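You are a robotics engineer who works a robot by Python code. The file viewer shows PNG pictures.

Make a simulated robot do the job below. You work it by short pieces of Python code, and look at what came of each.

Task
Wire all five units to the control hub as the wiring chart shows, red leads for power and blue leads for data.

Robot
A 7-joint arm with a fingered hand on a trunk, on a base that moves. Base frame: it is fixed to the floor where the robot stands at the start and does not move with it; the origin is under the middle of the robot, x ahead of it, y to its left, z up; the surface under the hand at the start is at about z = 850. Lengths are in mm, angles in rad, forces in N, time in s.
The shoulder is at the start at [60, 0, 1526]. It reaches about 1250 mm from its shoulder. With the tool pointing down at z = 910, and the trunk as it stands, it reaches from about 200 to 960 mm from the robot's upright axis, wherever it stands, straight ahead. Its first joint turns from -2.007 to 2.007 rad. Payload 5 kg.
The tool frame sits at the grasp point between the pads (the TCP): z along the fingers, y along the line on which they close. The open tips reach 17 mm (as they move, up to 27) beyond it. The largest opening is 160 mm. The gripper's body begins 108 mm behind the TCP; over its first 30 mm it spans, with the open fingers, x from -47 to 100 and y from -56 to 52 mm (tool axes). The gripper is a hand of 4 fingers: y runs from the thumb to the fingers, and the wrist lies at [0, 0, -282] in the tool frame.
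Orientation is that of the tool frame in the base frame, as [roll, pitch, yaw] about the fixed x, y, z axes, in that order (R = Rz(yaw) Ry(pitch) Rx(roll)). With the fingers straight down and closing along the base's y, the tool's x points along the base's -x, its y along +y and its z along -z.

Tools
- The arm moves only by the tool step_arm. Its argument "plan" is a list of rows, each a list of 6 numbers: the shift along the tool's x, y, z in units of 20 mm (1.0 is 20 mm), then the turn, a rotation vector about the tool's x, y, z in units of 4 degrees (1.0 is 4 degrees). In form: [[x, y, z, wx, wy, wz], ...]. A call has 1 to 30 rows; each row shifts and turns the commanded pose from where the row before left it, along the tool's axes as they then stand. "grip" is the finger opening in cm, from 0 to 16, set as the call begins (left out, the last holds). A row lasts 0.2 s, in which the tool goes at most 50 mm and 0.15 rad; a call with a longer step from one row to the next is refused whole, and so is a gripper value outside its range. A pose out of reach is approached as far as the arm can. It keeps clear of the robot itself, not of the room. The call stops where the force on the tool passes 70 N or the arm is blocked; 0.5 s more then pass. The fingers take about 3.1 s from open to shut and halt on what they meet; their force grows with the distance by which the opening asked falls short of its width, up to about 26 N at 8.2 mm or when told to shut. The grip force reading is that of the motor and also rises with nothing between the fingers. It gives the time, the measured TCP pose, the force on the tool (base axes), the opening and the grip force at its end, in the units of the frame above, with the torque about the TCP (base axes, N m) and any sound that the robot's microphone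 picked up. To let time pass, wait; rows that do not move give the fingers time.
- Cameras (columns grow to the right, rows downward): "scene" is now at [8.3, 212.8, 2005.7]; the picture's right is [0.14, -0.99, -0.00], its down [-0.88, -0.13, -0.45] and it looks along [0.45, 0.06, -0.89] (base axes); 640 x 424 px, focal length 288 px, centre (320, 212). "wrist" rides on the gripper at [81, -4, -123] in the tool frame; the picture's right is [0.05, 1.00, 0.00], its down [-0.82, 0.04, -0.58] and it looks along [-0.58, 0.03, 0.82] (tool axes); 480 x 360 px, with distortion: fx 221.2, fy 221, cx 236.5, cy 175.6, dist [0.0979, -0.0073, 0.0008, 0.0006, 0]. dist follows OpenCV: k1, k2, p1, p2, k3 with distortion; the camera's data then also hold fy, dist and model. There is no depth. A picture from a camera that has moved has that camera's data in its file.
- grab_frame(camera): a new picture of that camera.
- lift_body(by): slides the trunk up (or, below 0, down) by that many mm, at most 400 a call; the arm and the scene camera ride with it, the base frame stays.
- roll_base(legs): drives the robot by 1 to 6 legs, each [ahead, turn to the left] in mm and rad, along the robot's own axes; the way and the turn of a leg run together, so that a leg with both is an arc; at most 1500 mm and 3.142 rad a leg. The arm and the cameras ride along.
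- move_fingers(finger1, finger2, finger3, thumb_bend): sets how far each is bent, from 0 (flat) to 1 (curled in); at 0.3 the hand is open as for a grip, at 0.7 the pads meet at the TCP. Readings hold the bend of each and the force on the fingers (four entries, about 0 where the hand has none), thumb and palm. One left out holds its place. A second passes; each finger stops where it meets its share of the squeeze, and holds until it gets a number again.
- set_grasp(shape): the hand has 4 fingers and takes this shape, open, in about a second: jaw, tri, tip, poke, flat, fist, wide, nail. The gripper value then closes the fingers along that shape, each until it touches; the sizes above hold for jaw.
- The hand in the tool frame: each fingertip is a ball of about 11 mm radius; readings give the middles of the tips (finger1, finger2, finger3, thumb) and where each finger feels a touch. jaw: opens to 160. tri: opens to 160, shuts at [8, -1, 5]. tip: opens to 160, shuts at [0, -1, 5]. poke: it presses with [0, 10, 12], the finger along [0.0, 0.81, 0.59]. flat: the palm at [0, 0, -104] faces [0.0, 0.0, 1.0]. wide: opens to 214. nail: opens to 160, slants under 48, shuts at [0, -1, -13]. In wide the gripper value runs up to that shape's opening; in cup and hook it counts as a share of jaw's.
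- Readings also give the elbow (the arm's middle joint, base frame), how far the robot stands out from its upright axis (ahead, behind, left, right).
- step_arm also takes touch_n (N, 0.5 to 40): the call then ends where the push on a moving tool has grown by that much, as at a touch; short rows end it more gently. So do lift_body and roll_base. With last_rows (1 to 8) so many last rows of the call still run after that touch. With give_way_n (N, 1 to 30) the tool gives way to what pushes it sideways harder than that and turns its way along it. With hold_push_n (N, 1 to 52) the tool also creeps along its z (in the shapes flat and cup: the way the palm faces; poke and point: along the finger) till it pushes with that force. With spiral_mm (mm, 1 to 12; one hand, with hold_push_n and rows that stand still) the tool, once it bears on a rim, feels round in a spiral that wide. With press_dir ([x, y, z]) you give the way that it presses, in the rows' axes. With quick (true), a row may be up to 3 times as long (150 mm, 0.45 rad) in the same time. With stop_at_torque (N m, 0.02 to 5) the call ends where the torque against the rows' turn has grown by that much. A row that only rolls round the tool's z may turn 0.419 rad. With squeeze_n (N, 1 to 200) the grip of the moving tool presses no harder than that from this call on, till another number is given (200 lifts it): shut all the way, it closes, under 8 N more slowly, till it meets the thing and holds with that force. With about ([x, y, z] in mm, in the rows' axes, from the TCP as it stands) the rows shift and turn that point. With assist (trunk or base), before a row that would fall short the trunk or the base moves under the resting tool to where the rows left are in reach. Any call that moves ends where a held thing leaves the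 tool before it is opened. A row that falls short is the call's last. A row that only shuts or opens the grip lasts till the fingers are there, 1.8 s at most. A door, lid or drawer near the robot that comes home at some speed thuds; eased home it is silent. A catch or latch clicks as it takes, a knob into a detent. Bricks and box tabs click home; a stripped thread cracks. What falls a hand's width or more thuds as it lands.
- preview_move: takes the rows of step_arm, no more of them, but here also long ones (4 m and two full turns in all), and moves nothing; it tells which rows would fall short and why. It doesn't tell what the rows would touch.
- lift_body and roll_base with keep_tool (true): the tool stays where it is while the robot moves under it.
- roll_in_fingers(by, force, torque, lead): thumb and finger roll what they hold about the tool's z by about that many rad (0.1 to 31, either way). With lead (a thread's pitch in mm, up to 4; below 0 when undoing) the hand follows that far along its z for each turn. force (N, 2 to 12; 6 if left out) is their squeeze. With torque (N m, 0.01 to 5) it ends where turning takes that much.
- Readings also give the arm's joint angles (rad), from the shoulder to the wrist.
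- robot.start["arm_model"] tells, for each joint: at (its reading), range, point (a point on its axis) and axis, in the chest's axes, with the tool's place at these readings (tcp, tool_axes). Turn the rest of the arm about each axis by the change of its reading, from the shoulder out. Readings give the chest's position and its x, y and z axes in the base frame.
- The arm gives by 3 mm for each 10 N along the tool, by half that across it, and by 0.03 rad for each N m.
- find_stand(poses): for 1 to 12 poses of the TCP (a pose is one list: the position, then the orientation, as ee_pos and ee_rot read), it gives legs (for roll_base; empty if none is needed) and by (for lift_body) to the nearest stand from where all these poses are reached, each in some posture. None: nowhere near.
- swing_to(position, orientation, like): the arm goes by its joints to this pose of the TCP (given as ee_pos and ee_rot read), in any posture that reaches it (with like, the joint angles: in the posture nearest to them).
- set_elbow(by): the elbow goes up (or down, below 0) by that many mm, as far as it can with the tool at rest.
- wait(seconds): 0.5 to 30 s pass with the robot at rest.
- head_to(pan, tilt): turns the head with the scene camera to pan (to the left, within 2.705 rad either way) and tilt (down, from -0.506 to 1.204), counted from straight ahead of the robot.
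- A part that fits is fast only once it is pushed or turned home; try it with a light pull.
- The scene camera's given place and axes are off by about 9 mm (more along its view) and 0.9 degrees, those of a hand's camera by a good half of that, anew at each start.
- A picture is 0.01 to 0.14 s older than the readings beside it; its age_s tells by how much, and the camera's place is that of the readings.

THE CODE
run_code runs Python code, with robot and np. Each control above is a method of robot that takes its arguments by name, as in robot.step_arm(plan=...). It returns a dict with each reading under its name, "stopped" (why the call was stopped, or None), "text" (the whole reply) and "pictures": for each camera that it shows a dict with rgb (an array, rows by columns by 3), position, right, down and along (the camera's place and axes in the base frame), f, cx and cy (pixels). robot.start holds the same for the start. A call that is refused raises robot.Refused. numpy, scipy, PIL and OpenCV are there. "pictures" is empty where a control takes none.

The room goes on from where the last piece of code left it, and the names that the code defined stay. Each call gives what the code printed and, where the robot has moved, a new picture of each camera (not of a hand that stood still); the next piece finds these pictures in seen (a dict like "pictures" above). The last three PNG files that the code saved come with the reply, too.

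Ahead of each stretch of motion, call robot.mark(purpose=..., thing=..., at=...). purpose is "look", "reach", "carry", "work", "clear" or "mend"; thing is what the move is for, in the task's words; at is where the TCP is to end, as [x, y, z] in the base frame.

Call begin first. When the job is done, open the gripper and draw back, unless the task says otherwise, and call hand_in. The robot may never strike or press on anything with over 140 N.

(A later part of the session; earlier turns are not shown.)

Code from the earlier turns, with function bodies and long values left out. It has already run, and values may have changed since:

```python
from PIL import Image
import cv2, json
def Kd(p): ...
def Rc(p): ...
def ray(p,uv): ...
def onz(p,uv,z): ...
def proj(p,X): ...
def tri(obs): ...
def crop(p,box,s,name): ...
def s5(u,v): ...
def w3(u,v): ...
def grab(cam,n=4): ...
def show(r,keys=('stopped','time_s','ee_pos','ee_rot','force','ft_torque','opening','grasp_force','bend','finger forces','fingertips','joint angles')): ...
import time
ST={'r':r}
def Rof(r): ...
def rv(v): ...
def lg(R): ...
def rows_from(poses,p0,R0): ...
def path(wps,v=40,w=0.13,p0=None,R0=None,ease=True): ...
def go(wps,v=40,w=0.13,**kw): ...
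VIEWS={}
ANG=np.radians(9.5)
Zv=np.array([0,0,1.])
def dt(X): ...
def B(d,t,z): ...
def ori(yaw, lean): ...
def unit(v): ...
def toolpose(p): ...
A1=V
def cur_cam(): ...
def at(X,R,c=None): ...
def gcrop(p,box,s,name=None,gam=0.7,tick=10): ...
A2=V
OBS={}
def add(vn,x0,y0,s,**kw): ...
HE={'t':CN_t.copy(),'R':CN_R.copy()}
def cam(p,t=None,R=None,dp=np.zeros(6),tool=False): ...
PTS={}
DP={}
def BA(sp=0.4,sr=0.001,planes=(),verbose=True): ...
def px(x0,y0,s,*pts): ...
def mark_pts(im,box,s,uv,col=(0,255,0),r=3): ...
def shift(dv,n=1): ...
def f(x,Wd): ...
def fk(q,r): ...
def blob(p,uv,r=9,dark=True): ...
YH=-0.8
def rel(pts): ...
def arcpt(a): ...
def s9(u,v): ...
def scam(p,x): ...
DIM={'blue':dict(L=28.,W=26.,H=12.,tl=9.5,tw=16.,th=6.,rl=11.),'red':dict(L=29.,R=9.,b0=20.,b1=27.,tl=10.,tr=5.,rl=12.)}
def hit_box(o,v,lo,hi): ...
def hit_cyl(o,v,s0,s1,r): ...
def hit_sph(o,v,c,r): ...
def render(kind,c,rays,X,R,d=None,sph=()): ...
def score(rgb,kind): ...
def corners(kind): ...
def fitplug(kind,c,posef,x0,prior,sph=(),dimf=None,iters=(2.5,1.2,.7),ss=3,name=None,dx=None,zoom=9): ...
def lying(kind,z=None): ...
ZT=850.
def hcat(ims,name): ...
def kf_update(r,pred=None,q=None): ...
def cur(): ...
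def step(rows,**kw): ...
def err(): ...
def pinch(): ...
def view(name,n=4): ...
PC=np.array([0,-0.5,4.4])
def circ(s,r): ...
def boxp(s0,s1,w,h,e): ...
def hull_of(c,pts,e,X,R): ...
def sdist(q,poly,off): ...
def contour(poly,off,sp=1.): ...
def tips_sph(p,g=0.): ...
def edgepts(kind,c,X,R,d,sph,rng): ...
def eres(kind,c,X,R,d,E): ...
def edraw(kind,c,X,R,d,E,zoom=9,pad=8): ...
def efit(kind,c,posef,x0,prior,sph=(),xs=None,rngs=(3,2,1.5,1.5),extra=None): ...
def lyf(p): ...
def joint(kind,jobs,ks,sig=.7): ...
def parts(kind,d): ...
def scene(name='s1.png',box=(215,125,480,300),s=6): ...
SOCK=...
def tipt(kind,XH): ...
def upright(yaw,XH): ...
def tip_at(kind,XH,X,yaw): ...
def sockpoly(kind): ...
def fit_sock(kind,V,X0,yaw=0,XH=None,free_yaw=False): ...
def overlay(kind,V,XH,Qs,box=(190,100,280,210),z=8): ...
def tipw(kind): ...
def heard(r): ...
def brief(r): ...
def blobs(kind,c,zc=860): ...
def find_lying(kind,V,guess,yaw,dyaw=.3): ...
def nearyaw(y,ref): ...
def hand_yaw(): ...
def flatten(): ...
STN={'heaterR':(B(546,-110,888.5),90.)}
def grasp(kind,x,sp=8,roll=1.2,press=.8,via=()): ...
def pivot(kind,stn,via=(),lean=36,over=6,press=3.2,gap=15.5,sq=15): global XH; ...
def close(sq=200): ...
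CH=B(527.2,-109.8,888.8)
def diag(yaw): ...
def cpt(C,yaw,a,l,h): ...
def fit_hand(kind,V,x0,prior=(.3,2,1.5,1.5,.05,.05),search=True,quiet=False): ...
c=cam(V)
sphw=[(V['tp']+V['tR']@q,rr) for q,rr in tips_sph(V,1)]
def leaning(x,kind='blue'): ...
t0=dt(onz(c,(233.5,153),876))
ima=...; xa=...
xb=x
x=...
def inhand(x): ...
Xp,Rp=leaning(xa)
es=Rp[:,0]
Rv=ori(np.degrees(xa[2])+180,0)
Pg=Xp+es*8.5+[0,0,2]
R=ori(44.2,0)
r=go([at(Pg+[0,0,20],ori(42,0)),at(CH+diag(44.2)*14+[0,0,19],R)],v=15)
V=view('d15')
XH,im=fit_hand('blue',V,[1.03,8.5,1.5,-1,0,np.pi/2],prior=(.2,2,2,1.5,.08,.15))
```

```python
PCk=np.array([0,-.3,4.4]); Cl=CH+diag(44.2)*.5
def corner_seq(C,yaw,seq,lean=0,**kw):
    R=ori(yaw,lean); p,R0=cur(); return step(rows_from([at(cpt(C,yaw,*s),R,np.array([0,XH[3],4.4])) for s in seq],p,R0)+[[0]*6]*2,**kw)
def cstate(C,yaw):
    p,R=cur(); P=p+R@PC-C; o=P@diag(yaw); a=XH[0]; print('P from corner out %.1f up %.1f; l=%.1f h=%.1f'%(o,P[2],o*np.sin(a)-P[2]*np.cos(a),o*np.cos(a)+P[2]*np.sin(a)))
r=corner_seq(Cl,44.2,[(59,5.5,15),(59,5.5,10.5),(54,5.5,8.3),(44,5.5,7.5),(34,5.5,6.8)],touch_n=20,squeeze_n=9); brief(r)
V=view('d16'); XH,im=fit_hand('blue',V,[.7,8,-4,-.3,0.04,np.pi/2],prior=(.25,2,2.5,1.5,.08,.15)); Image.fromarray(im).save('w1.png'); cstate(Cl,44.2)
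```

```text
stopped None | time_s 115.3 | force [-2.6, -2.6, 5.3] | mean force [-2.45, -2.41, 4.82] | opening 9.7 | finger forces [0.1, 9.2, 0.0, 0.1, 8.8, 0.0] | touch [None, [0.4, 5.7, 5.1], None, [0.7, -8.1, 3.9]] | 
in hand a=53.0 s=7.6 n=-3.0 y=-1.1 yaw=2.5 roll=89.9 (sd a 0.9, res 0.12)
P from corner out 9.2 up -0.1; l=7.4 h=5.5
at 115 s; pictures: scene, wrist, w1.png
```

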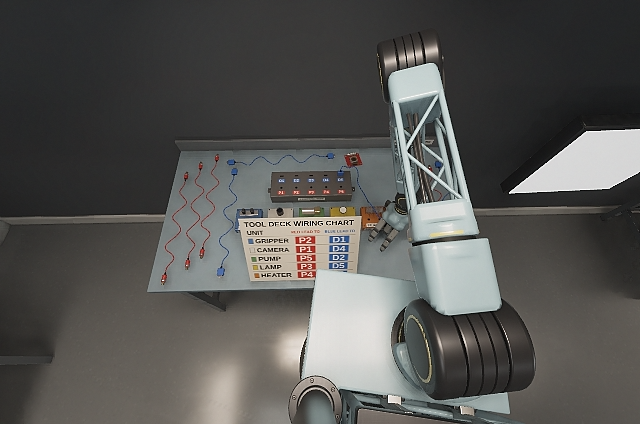

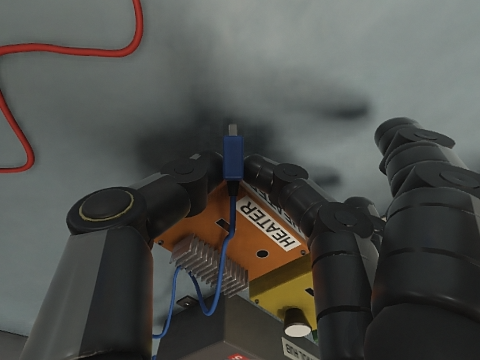

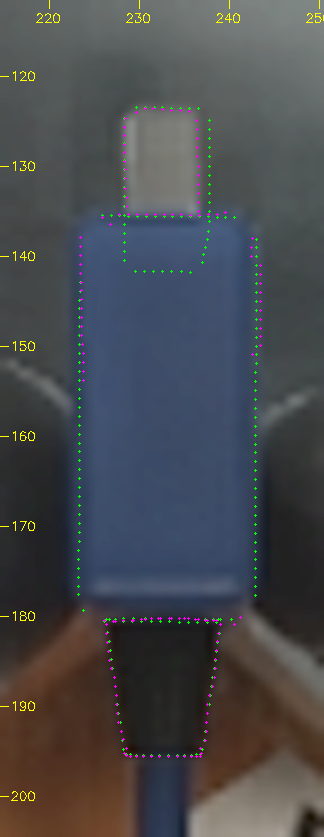

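```python
r=corner_seq(Cl,44.2,[(48,6,4.2),(40,6,3.8),(32,6,3.4),(24,6,3.0)],touch_n=20); brief(r)
V=view('d17'); XH,im=fit_hand('blue',V,[.6,7.6,-4,-1,0.04,np.pi/2],prior=(.25,1.5,2,1.5,.08,.15)); Image.fromarray(im).save('w1.png'); cstate(Cl,44.2)
```

```text
stopped None | time_s 116.7 | force [-1.8, -2.9, 1.1] | mean force [-2.1, -2.6, 2.03] | opening 9.4 | finger forces [0.1, 6.4, 0.0, 0.0, 6.8, 0.0] | touch [None, [0.0, 3.8, 3.9], None, [0.3, -9.3, 3.1]] | 
in hand a=32.8 s=6.7 n=-5.7 y=-1.7 yaw=1.9 roll=90.3 (sd a 1.4, res 0.09)
P from corner out 5.7 up -4.4; l=6.8 h=2.4
at 117 s; pictures: scene, wrist, w1.png
```

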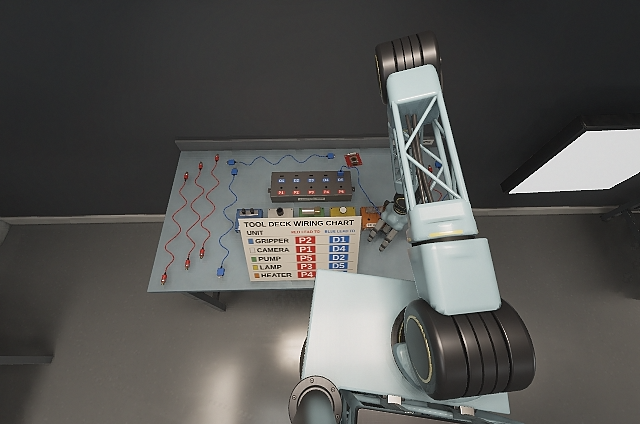

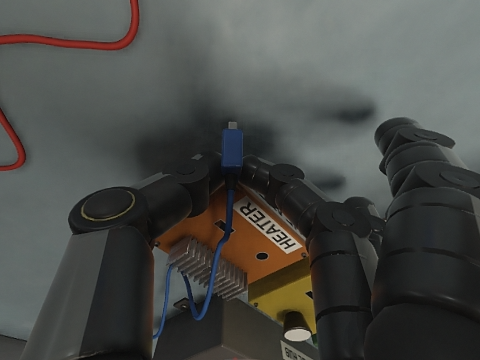

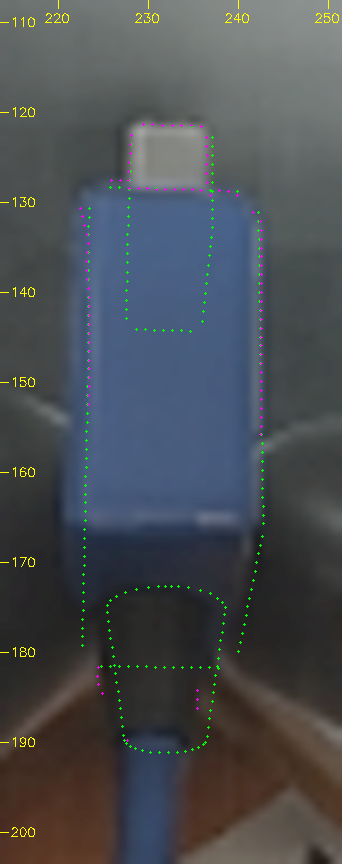

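```python
c1=cam(A1,dp=DP['a1']); ZU=888.9
SOCK.update(HD=PTS['hD']*[1,1,0]+[0,0,ZU],HP=PTS['hP']*[1,1,0]+[0,0,ZU],LD=onz(c1,blob(A1,px(225,40,7,(1066,384))[0],11),ZU),LP=onz(c1,blob(A1,px(225,40,7,(1381,396))[0],9),ZU))
print({k:dt(SOCK[k]) for k in('HD','HP','LD','LP')})
def upright(kind,XH,yaw,syaw=YH):
    Rp=inhand(XH)[1]; R0=ori(yaw,np.degrees(XH[0]))
    if kind=='red':
        ax=R0@Rp[:,0]; k=np.cross(ax,-Zv); return rv(k)@R0
    best=None
    for s in(0,180):
        en=-rv(Zv*(ANG+np.radians(syaw+s)))[:,0]; es=-Zv; R=np.stack([es,np.cross(en,es),en],1)@Rp.T; e=np.linalg.norm(lg(R0.T@R))
        if best is None or e<best[0]: best=(e,R)
    return best[1]
def tip_at(kind,XH,X,yaw,syaw=YH):
    R=upright(kind,XH,yaw,syaw); return (np.array(X)-R@tipt(kind,XH)[0],R)
robot.mark(purpose='carry',thing='blue lead to the lamp data port',at=list(SOCK['LD']+[0,0,25]))
r=go([at(CH+diag(44.2)*16+[0,0,8],ori(44.2,0)),at(B(522,-118,945),ori(55,5)),at(B(558,-40,958),ori(85,22)),tip_at('blue',XH,SOCK['LD']+[0,0,20],90)],v=25,grip=0,squeeze_n=200); brief(r)
V=view('e1'); XH,im=fit_hand('blue',V,XH,prior=(.15,1.5,1.5,1.5,.08,.1)); Xs,ys,Qs=fit_sock('blue',V,SOCK['LD'],YH,XH,True)
hcat([im,overlay('blue',V,XH,Qs,(180,90,290,210),7)],'w1.png')
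```

```text
{'HD': array([563.79, -79.94, 888.9 ]), 'HP': array([564.41, -30.27, 888.9 ]), 'LD': array([565.73,  53.7 , 888.9 ]), 'LP': array([566.31, 103.42, 888.9 ])}
stopped None | time_s 119.7 | force [-0.6, -0.7, -0.2] | opening 7.6 | finger forces [0.0, 21.3, 0.0, 0.0, 21.1, 0.0] | touch [None, [-0.1, 3.7, 3.5], None, [-0.1, -9.5, 3.6]] | 
in hand a=35.8 s=7.1 n=-5.6 y=-1.7 yaw=3.3 roll=92.9 (sd a 1.2, res 0.19)
socket [566.01  53.11 888.9 ] off map [ 0.28 -0.59] yaw -0.7 grow -0.09 n 71 score 6.8
at 120 s; pictures: scene, wrist, w1.png
```

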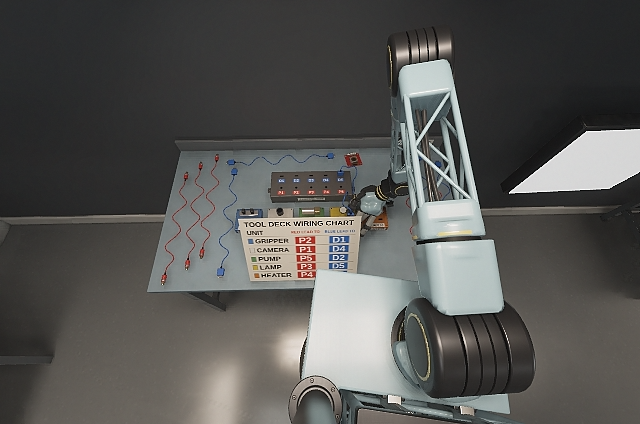

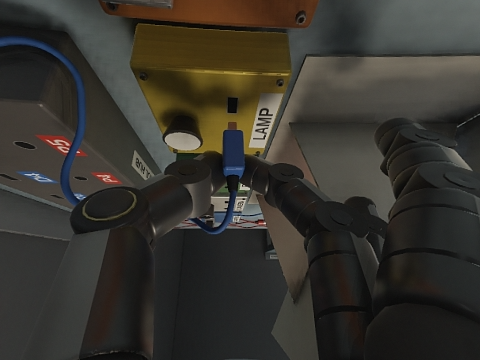

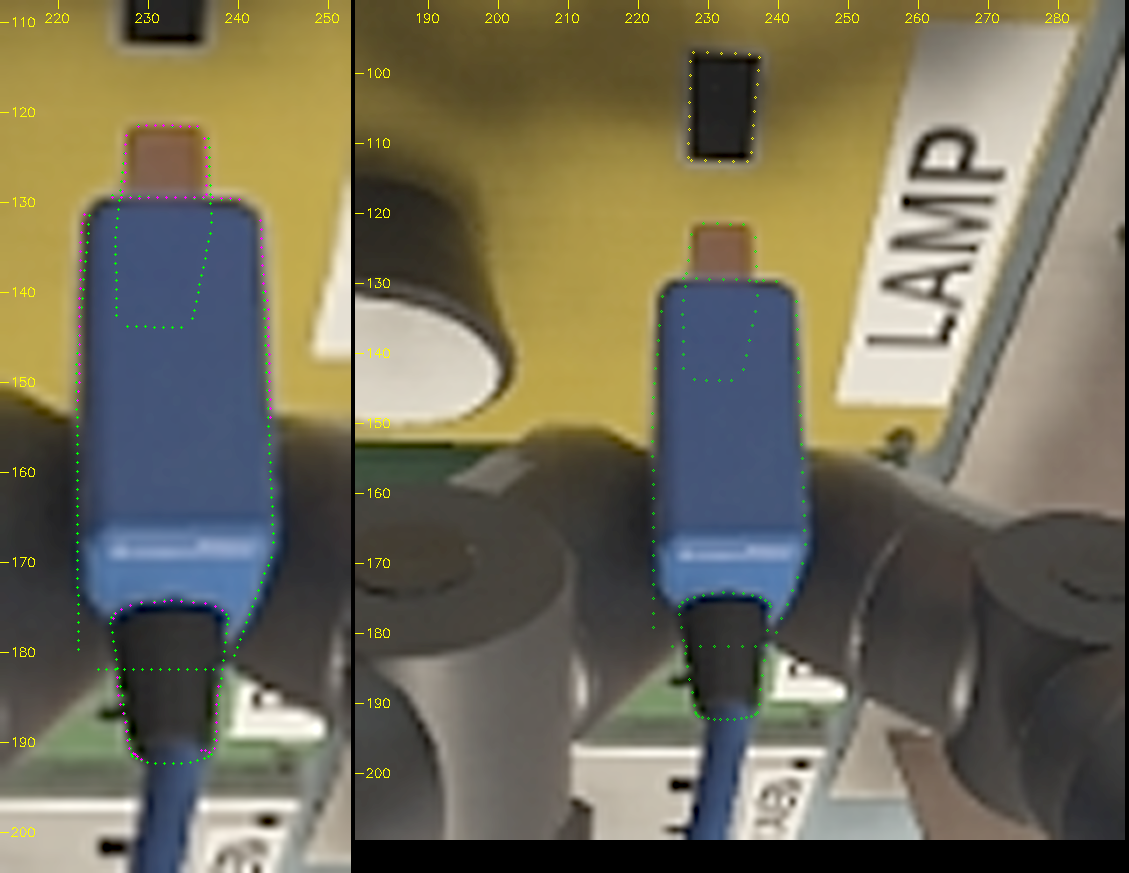

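```python
def lower(kind,Xs,yaw,syaw=YH,h=3.0):
    global XH
    r=go([tip_at(kind,XH,Xs+[0,0,h],yaw,syaw)],v=12)
    r=step(shift((0,0,-h-6),4),touch_n=3.5); brief(r)
    V=view('in'); XH2,im=fit_hand(kind,V,XH,prior=(.08,1.,1.,1.,.05,.05),search=False); p,R=cur(); print('tip-socket',dt(p+R@tipt(kind,XH)[0]-Xs))
    c=cam(V); Q=contour(*hull_of(c,sockpoly(kind),0,Xs,rv(Zv*(ANG+np.radians(syaw)))),1.)[0]
    hcat([overlay(kind,V,XH2,Q,(200,100,270,200),9),gcrop(V,(200,100,270,200),9)],'w1.png'); return r,V
robot.mark(purpose='work',thing='push blue plug into the lamp',at=list(SOCK['LD']+[0,0,25]))
r,V=lower('blue',Xs,90)
```

```text
stopped stopped in row 4: the force on the tool changed by as much as was asked; the commanded pose now lies on the row's line, as far along as the tool got | time_s 122.3 | force [-1.0, -0.8, 1.5] | opening 7.7 | finger forces [0.0, 21.9, 0.1, 0.0, 21.9, 0.0] | touch [None, [0.0, 4.1, 4.4], None, [-0.6, -9.4, 3.1]] | 
in hand a=36.8 s=7.3 n=-5.7 y=-1.6 yaw=3.6 roll=93.9 (sd a 1.5, res 0.14)
tip-socket [ 0.18  1.07 -3.58]
at 122 s; pictures: scene, wrist, w1.png
```

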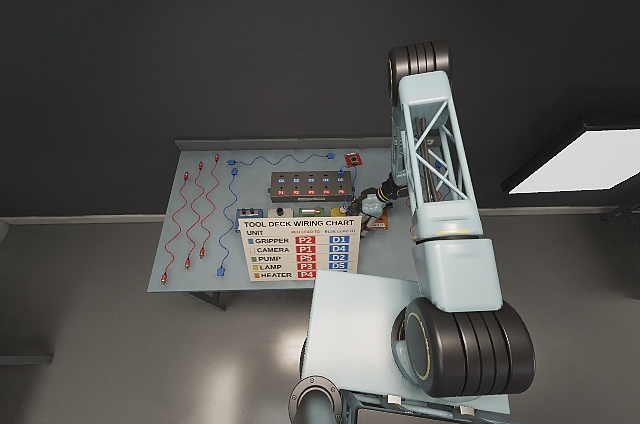

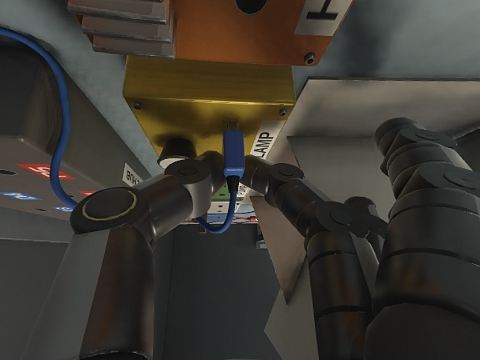

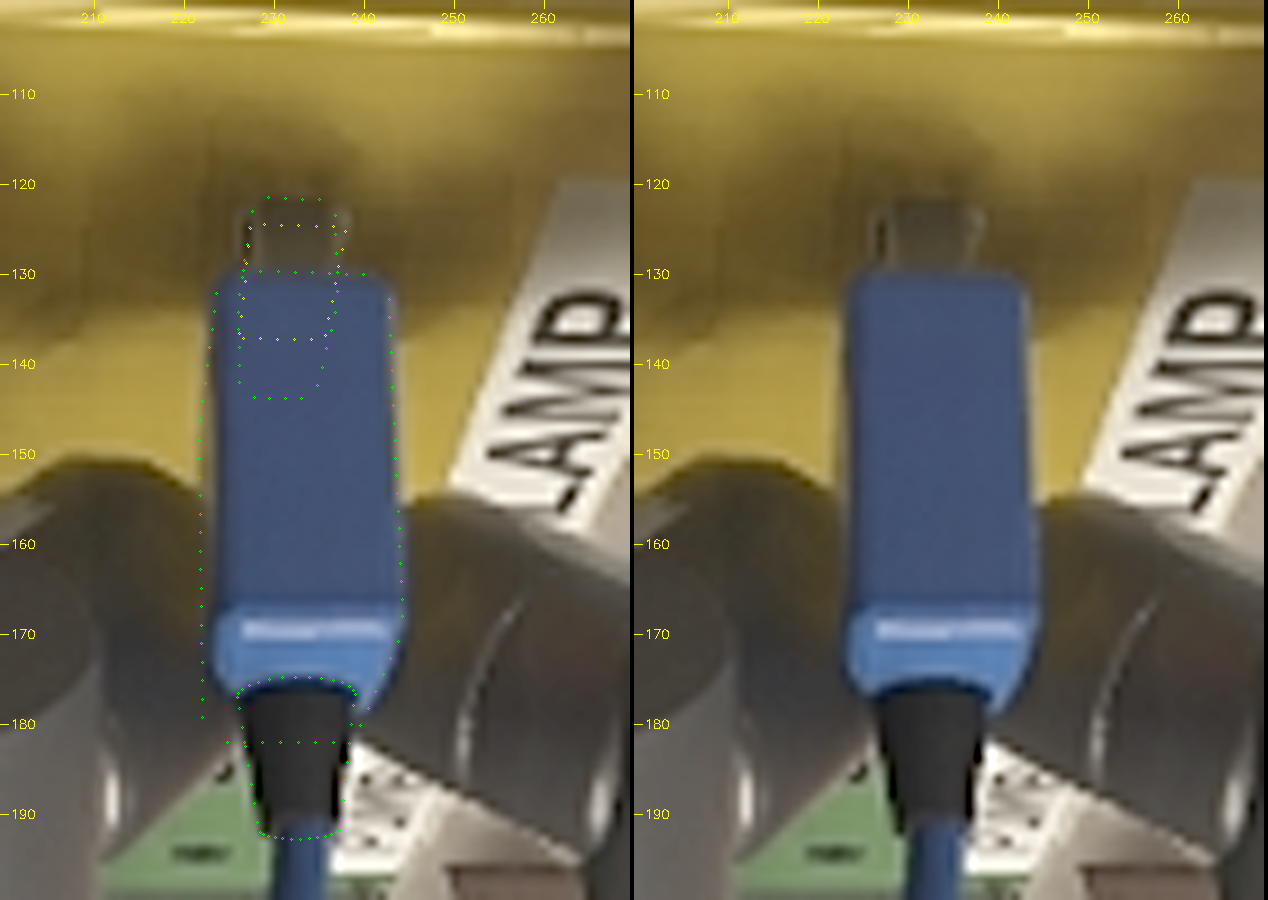

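```python
def look_in(kind,Xs,syaw=YH):
    V=view('in'); XH2,im=fit_hand(kind,V,XH,prior=(.08,1.,1.,1.,.05,.05),search=False); p,R=cur(); print('tip-socket',dt(p+R@tipt(kind,XH)[0]-Xs))
    c=cam(V); Q=contour(*hull_of(c,sockpoly(kind),0,Xs,rv(Zv*(ANG+np.radians(syaw)))),1.)[0]
    hcat([overlay(kind,V,XH2,Q,(205,105,265,175),10),gcrop(V,(205,105,265,175),10,gam=.55)],'w1.png'); return V
r=step(rel([B(-.2,1,1.2),B(-.3,2.3,1.2),B(-.3,2.3,-1.5),B(-.3,2.3,-4),B(-.3,2.3,-6.5)]),touch_n=4); brief(r); V=look_in('blue',Xs)
```

```text
stopped stopped in row 5: the force on the tool changed by as much as was asked; the commanded pose now lies on the row's line, as far along as the tool got | time_s 123.8 | force [0.6, 0.3, 0.3] | opening 7.7 | finger forces [0.0, 21.6, 0.0, 0.1, 21.3, 0.1] | touch [None, [0.0, 4.2, 4.2], None, [-0.2, -8.0, 3.3]] | 
in hand a=32.4 s=7.7 n=-5.4 y=-1.1 yaw=3.4 roll=91.3 (sd a 1.3, res 0.28)
tip-socket [ 0.05  2.88 -5.  ]
at 124 s; pictures: scene, wrist, w1.png
```

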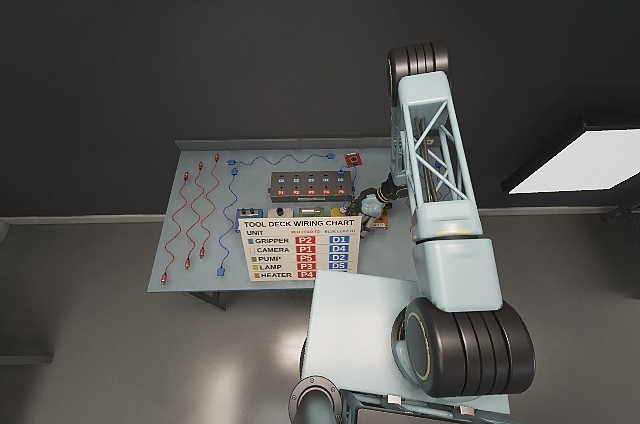

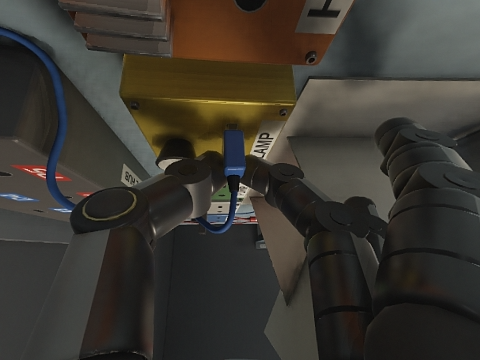

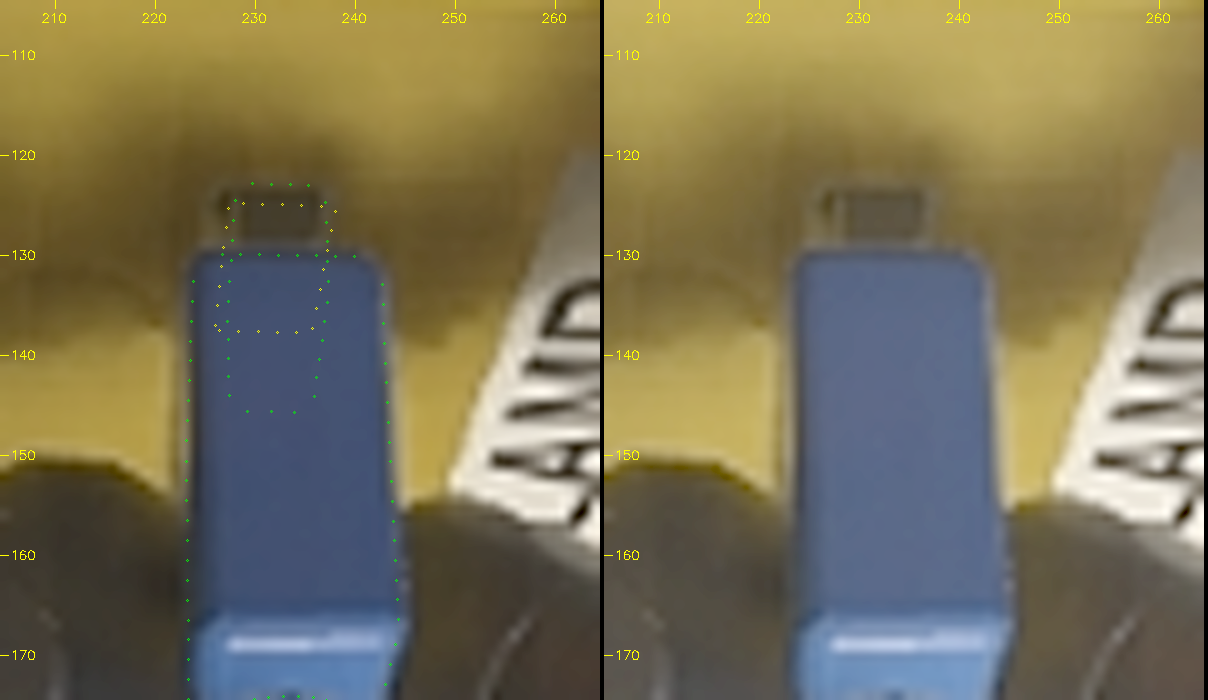

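```python
r=step(rel([B(.4,0,-2.5),B(.4,0,-5),B(.4,0,-7.5),B(.4,0,-10),B(.4,0,-12.5)]),touch_n=16); brief(r); V=look_in('blue',Xs)
```

```text
stopped None | time_s 125.2 | force [-0.3, 1.9, 10.3] | opening 7.9 | finger forces [0.0, 23.4, 0.1, 0.1, 23.2, 0.0] | touch [None, [-0.1, 5.2, 3.7], None, [-0.3, -7.4, 3.1]] | 
['heard: snap']
in hand a=36.1 s=7.8 n=-5.6 y=-1.2 yaw=4.2 roll=95.0 (sd a 1.7, res 0.16)
tip-socket [  0.36   3.14 -14.85]
at 125 s; pictures: scene, wrist, w1.png
```

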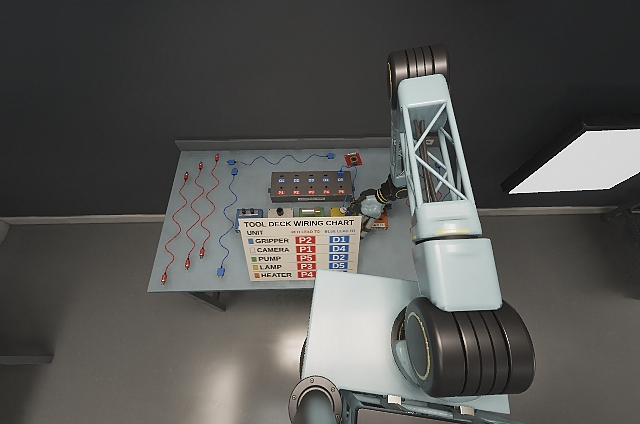

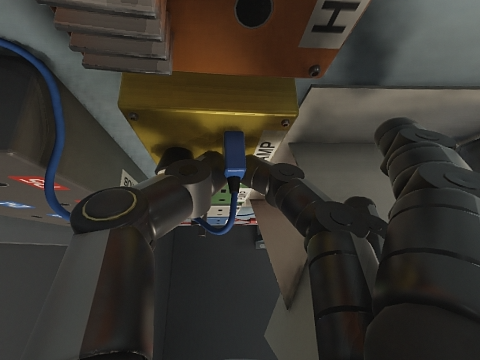

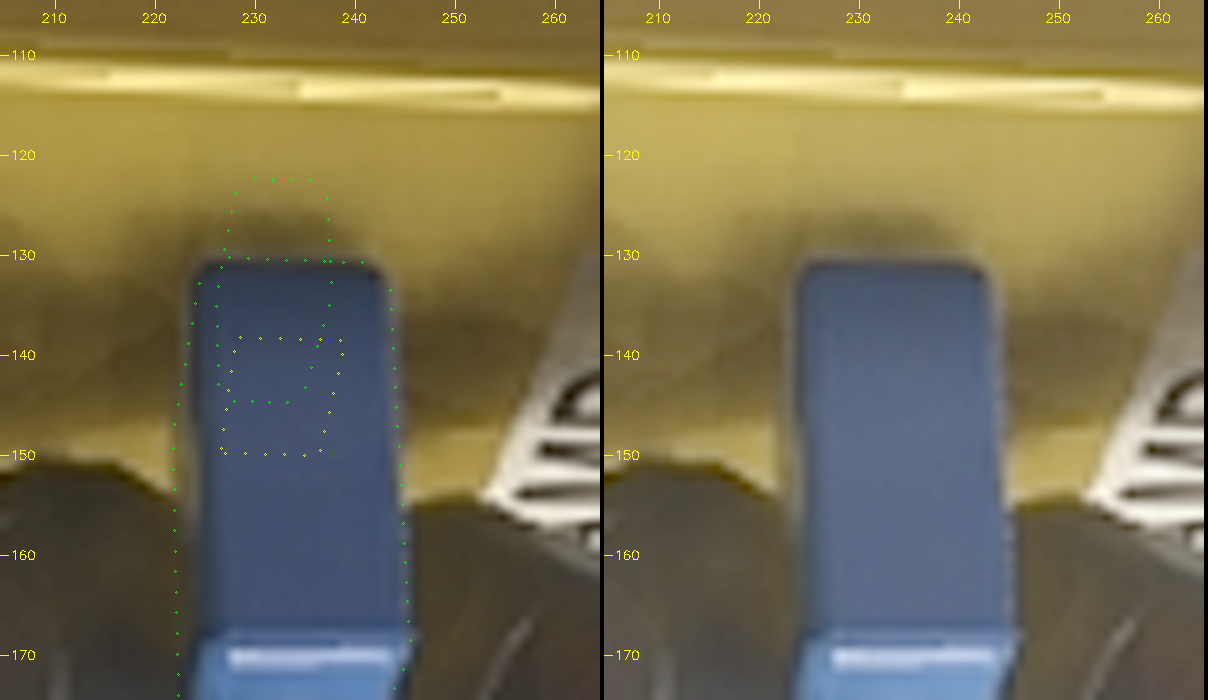

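```python
robot.mark(purpose='clear',thing='blue plug in the lamp',at=list(B(566,-40,985)))
r=step(shift((0,0,3.5),1),grip=2.6)
if max(r['finger forces'])>.6 or r['opening']<18: r=step([[0]*6]*2)
brief(r); p,R=cur(); P0=p+R@PC
r=go([at(P0+B(0,-14,26),R),at(B(575,-50,995),ori(100,15))],v=30)
V=view('f0')
robot.mark(purpose='reach',thing='red lead, far plug',at=list(B(858,-240,868)))
wps=[at(B(700,-170,1000),ori(140,0)),at(B(850,-240,925),ori(179,0))]
rows,_=path(wps,38); print(robot.preview_move(plan=rows)['text'])
print(ST['r']['joint angles'])
```

```text
stopped None | time_s 126.9 | force [-7.1, -3.7, 3.2] | mean force [-3.99, -1.77, 2.0] | opening 27.7 | finger forces [0.0, 0.0, 0.0, 0.1, 8.0, 0.0] | touch [None, None, None, [-7.0, -30.6, 12.7]] | 
every row is in reach
fingertips at the last pose, as now bent (base frame): [[927.0, -215.0, 942.0], [882.0, -122.0, 923.0], [867.0, -225.0, 943.0], [875.0, -72.0, 925.0]]
[-0.295, 1.138, -0.379, 1.981, -1.744, -0.604, -1.607]
at 129 s; pictures: scene, wrist
```

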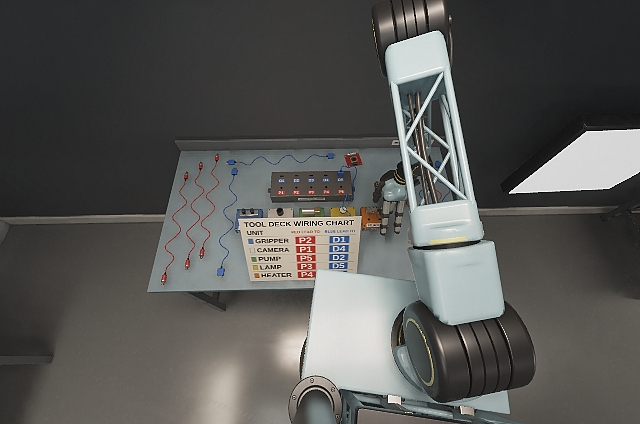

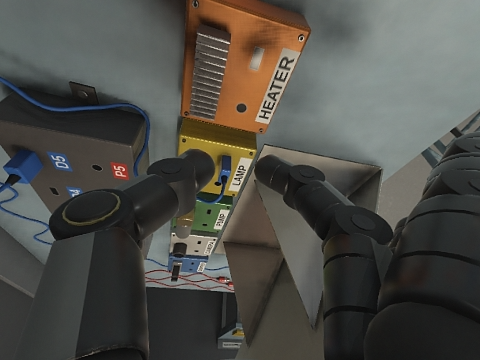

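```python
import io,contextlib
def kind_of(k): return 'blue' if 'D' in k else 'red'
def quiet(f,*a,**k):
    b=io.StringIO()
    with contextlib.redirect_stdout(b): o=f(*a,**k)
    return o,b.getvalue()
for k,n in(('hD','HD'),('hP','HP')): OBS[n]=OBS.pop(k,OBS.get(n))
def collect(vn,keys):
    V=VIEWS[vn];c=cam(V); tiles=[]
    for k in keys:
        (X,_,Q),txt=quiet(fit_sock,kind_of(k),V,SOCK[k],YH); uv=proj(c,X); OBS.setdefault(k,{})[vn]=uv
        box=(int(uv[0])-16,int(uv[1])-12,int(uv[0])+16,int(uv[1])+12); im=gcrop(V,box,4,tick=0); mark_pts(im,box,4,Q[::2],r=0); cv2.putText(im,vn+' '+k,(2,12),0,.42,(255,255,0),1); tiles.append(im)
    return tiles
T=[]
for vn,keys in dict(a1=['LD','LP'],a7=['P5','P4','P3','P2','D4','D3'],a8=['LD','LP','P5','D5'],b1=['HD','HP'],b2=['HD'],b5=['HP','LD','LP'],b7=['HP','LD','LP'],c1=['D5','D4','D3','P5','P4','P3'],c2=['P5','P4','D4','D3'],c4=['P5','P4','D4'],d1=['P5','P4','P3'],d8=['HP','LD','LP'],d10=['HP','LD'],d13=['HP','LD'],d15=['HP','LD'],e1=['LD'],f0=['HP','P5'],b14=['P5','P4','P3','P2','P1','D5','D4','D3','D2','D1']).items(): T+=collect(vn,keys)
def sheet(T,name,n=12):
    T=T+[np.zeros_like(T[0])]*(-len(T)%n); Image.fromarray(np.vstack([np.hstack(T[i:i+n]) for i in range(0,len(T),n)])).save(name)
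sheet(T,'w1.png')
```

```text
at 129 s; pictures: w1.png
```

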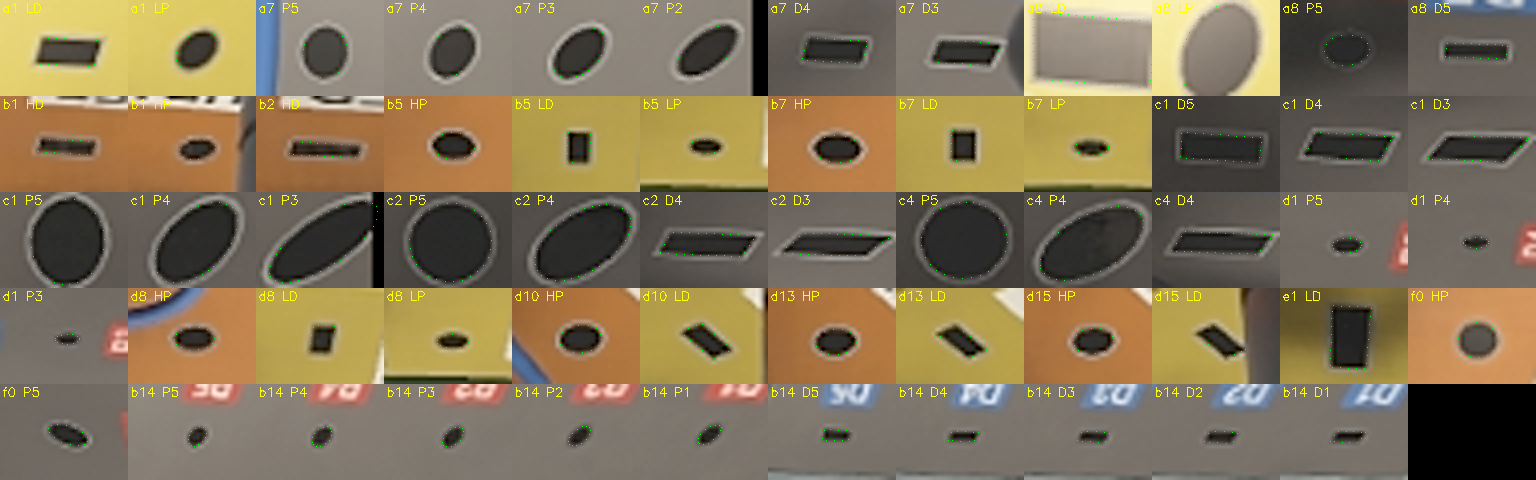

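```python
del OBS['P3']['c1']
PLN=[('HD','HP','lab1','lab2','LD','LP'),('h1','h2','h3','h4','c1','c2','c3','c4'),('p5a','p5b','p5c','p4a','p4d','d5b','d5c','P1','P2','P3','P4','P5','D1','D2','D3','D4','D5')]
HE0=dict(HE); t0=time.time(); BA(sp=0.9,sr=0.002,planes=PLN,verbose=False); print(time.time()-t0)
for k in SOCK:
    if k in PTS: print(k,dt(PTS[k]),dt(PTS[k]-SOCK[k]))
print(dt(PTS['sFR']),dt(PTS['c1']))
```

```text
HE [ 2.13 -0.61  0.27  0.61  1.07 -0.64] +- [0.39 0.41 0.63 0.14 0.16 0.14] cost 32.73509050068586
a1 rms 0.19 max 0.68 [ 1.3  0.   0.2 -0.3 -0.  -0.8]
a2 rms 0.13 max 0.55 [ 0.3 -0.1 -0.  -0.2 -0.2  0.6]
a7 rms 0.13 max 0.38 [-1.   0.8  0.6 -0.1  0.2 -0.3]
a8 rms 0.08 max 0.14 [ 0.  -0.5 -0.4 -0.1  0.1  0.2]
b1 rms 0.03 max 0.05 [ 0.   0.3  0.2  0.  -0.1  0.1]
b14 rms 0.06 max 0.13 [ 0.1 -0.1 -0.1 -0.1 -0.1 -0.2]
b2 rms 0.01 max 0.01 [ 0.  -0.1 -0.1 -0.   0.  -0. ]
b5 rms 0.05 max 0.07 [ 0.2 -0.3 -0.6 -0.2 -0.  -0.2]
b7 rms 0.04 max 0.06 [-1.2  0.1  0.4  0.1 -0.   0.4]
c1 rms 0.06 max 0.1 [ 0.6 -0.4  0.3  0.1 -0.1  0.1]
c2 rms 0.05 max 0.1 [-0.3  0.3 -0.8 -0.3  0.1  0. ]
c4 rms 0.07 max 0.13 [-0.1 -0.6  0.9  0.1 -0.   0.1]
d1 rms 0.08 max 0.12 [ 0.5 -0.1 -0.7 -0.3 -0.2 -0.1]
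d10 rms 0.08 max 0.1 [-0.4  0.4  0.2 -0.  -0.   0.2]
d13 rms 0.05 max 0.08 [-0.4  0.5  0.4  0.2 -0.   0.1]
d15 rms 0.02 max 0.03 [ 0.1 -0.   0.1  0.1 -0.  -0. ]
d8 rms 0.03 max 0.05 [0.  0.1 0.1 0.1 0.  0.1]
e1 rms 0.02 max 0.03 [ 0.3 -0.1 -0.2 -0.  -0.   0. ]
f0 rms 0.02 max 0.03 [ 0.2 -0.1 -0.2 -0.1 -0.  -0. ]
w0 rms 0.29 max 0.74 [-0.3 -0.1 -0.4  0.6 -0.1  0.1]
tips rms 0.11 max 0.14 0
7.135279417037964
D5 [779.57  80.03 910.27] [-0.13 -0.17  0.57]
D4 [780.42 146.12 910.24] [-0.28 -0.38  0.54]
D3 [781.3  212.33 910.28] [-0.4  -0.37  0.58]
P5 [717.59  80.92 910.3 ] [-0.01 -0.08  0.6 ]
P4 [718.41 146.95 910.31] [-0.09 -0.45  0.61]
P3 [719.19 213.14 910.26] [-0.21 -0.56  0.56]
P2 [719.95 279.36 910.27] [-0.45 -0.74  0.57]
HD [564.32 -79.21 887.  ] [ 0.53  0.72 -1.9 ]
HP [564.94 -29.32 886.99] [ 0.53  0.95 -1.91]
LD [566.22  55.47 886.94] [ 0.49  1.77 -1.96]
LP [566.67 105.37 887.01] [ 0.36  1.95 -1.89]
[ 533.84 -102.92  887.23] [876.11 -40.83 851.64]
at 129 s; pictures: none, as the robot has not moved
```

```python
ZU=887.0;ZH=910.3
for k in('HD','HP','LD','LP'): SOCK[k]=PTS[k].copy()
for i in range(5):
    SOCK['D%d'%(5-i)]=B(779.57+.85*i,80.0+66.15*i,ZH); SOCK['P%d'%(5-i)]=B(717.6+.8*i,80.85+66.15*i,ZH)
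CH=B(527.7,-109.2,ZU); STN['heaterR']=(B(546,-109.3,ZU),90.)
r=robot.set_grasp(shape='nail'); ST['r']=r
r=go(wps,v=38,grip=2.8); brief(r); print(r['fingertips'],r['bend'],r['joint angles'])
V=view('f1'); gcrop(V,(100,40,380,240),5,'w1.png');
```

```text
stopped None | time_s 132.4 | force [0.6, -0.7, 0.5] | opening 29.2 | finger forces [0.0, 0.1, 0.0, 0.0, 0.1, 0.0] | 
[[30.0, 123.2, -12.7], [-0.3, 24.1, -11.9], [-29.7, 123.3, -13.8], [-0.2, -28.7, -13.1]] [0.02, 0.68, 0.02, 0.53] [-0.14, 1.538, -0.546, 0.988, -2.34, -0.801, -2.229]
at 132 s; pictures: scene, wrist, w1.png
```

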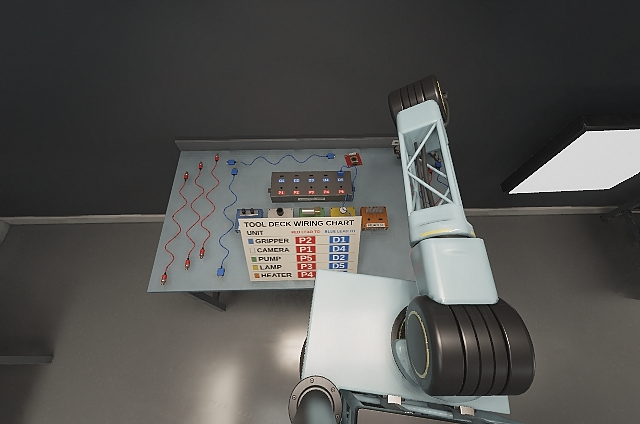

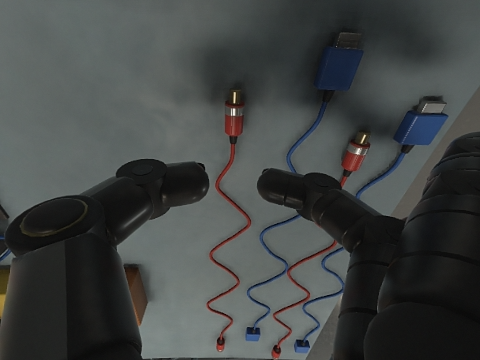

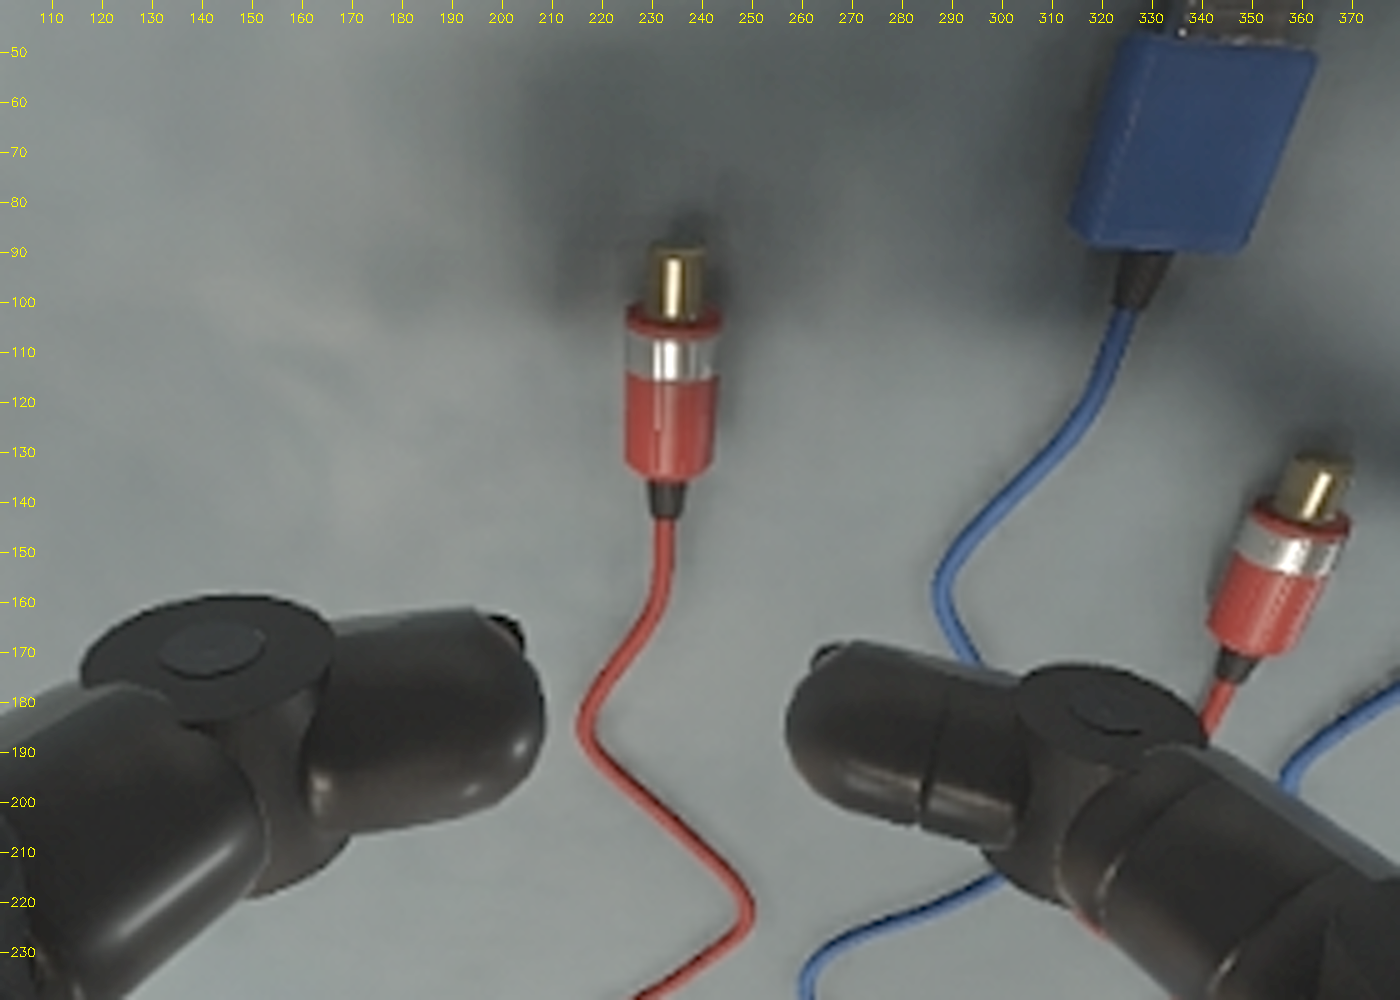

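```python
def lyr(x): return (B(x[0],x[1],ZT+8+x[3]),rv(Zv*(ANG+x[2])))
xl,im=find_lying('red',V,np.array([865,-240]),0)
jobs=[(cam(V),lyr,list(xl),[5,5,.1,.7],()),(cam(VIEWS['b1']),lyr,[395.6,-234.2,3.12,0],[5,5,.1,.7],()),(cam(VIEWS['b2']),lyr,[395.6,-234.2,3.12,0],[5,5,.1,.7],()),(cam(A2,dp=DP['a2']),lyr,[850,-240,-.02,0],[5,5,.1,.7],())]
D,xs,ims=joint('red',jobs,['L','R','b0','b1','tl','tr','rl','r0','r1','rr']); print({k:round(float(v),2) for k,v in D.items()}); print(xs); hcat(ims,'w1.png')
```

```text
lying red rear d=849.4 t=-240.5 heading 1.4 dz -0.1 rms 0.06 res 0.21
{'L': 27.51, 'R': 8.3, 'b0': 18.63, 'b1': 25.85, 'tl': 10.95, 'tr': 5.11, 'rl': 10.31, 'rr': 0.94, 'r0': 4.31, 'r1': 2.89}
[array([ 849.88, -240.58,    0.01,   -0.29]), array([ 395.77, -234.48,    3.13,   -0.19]), array([ 394.54, -234.48,    3.12,    1.13]), array([ 851.41, -240.52,   -0.01,   -0.45])]
at 132 s; pictures: w1.png
```

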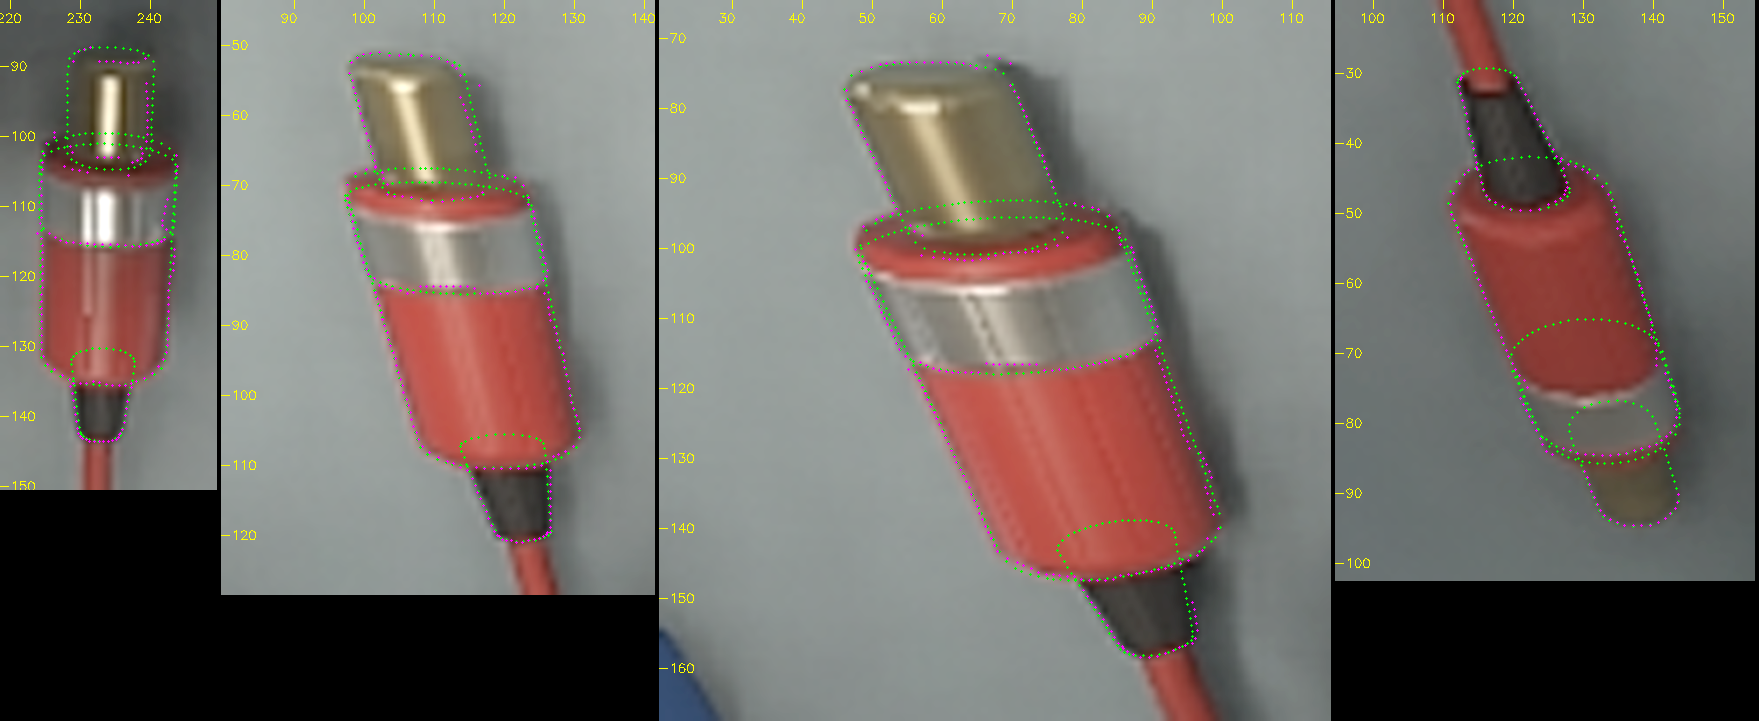

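```python
DIM['red'].update(L=27.7,R=8.25,b0=18.7,b1=26.,tl=10.8,tr=5.05,rl=10.2,rr=1.,r0=4.3,r1=2.9)
def grasp(kind,x,sp=8.5,press=1.8,via=(),grip=None,sq=200):
    yaw=np.degrees(x[2])+180; R=ori(yaw,0); P=B(x[0]+sp*np.cos(x[2]),x[1]+sp*np.sin(x[2]),0); c=np.array([0,-0.8,4.4])
    wp=list(via)+([at(P+[0,0,886],R,c)] if pinch()[2]>895 else [])+[at(P+[0,0,868],R,c)]
    r=go(wp,v=25,grip=grip or (3.3 if kind=='blue' else 2.5))
    r=step(shift((0,0,-8),3),touch_n=3); print('bench at',pinch(),r.get('touch'),r['stopped'] is not None)
    r=step(shift((0,0,-press),1)); r=close(sq); print(r['fingertips'][1],r['fingertips'][3]); return r
r=robot.set_grasp(shape='tip'); r=step([[0]*6],grip=2.5)
while r['opening']>45: r=step([[0]*6]*3)
xl=np.array([849.7,-240.5,np.radians(1),0])
r=grasp('red',xl)
r=step(shift((0,0,4),1)+shift((0,0,12),2)); brief(r); print(r['fingertips'][1],r['fingertips'][3])
V=view('f2'); XH,im=fit_hand('red',V,[np.pi/2,8.5,5.5,-.5,0,0],prior=(.05,2,1.5,1.5,.06,.001),search=False); Image.fromarray(im).save('w1.png')
```

```text
bench at [ 856.5  -240.22  864.12] [None, [1.5, 21.0, 19.7], None, [2.3, -28.0, 19.1]] True
stopped None | time_s 140.8 | force [-0.5, -1.0, 3.8] | mean force [-0.29, 0.65, 3.96] | opening 12.0 | finger forces [0.0, 21.2, 4.4, 0.1, 19.8, 0.0] | touch [None, [0.4, 6.9, 6.8], [-30.8, 114.5, 3.3], [0.0, -8.9, 8.5]] | 
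[0.0, 14.1, 5.1] [-0.5, -17.3, 4.2]
stopped None | time_s 142.0 | force [1.0, -0.5, -0.6] | opening 11.9 | finger forces [0.0, 21.1, 0.1, 0.1, 19.7, 0.0] | touch [None, [-0.1, 7.4, 7.1], None, [-0.1, -8.9, 8.9]] | 
[0.0, 14.1, 5.1] [-0.5, -17.3, 4.2]
in hand a=88.9 s=6.1 n=6.1 y=-1.0 yaw=-0.1 roll=-0.0 (sd a 0.8, res 0.16)
at 142 s; pictures: scene, wrist, w1.png
```

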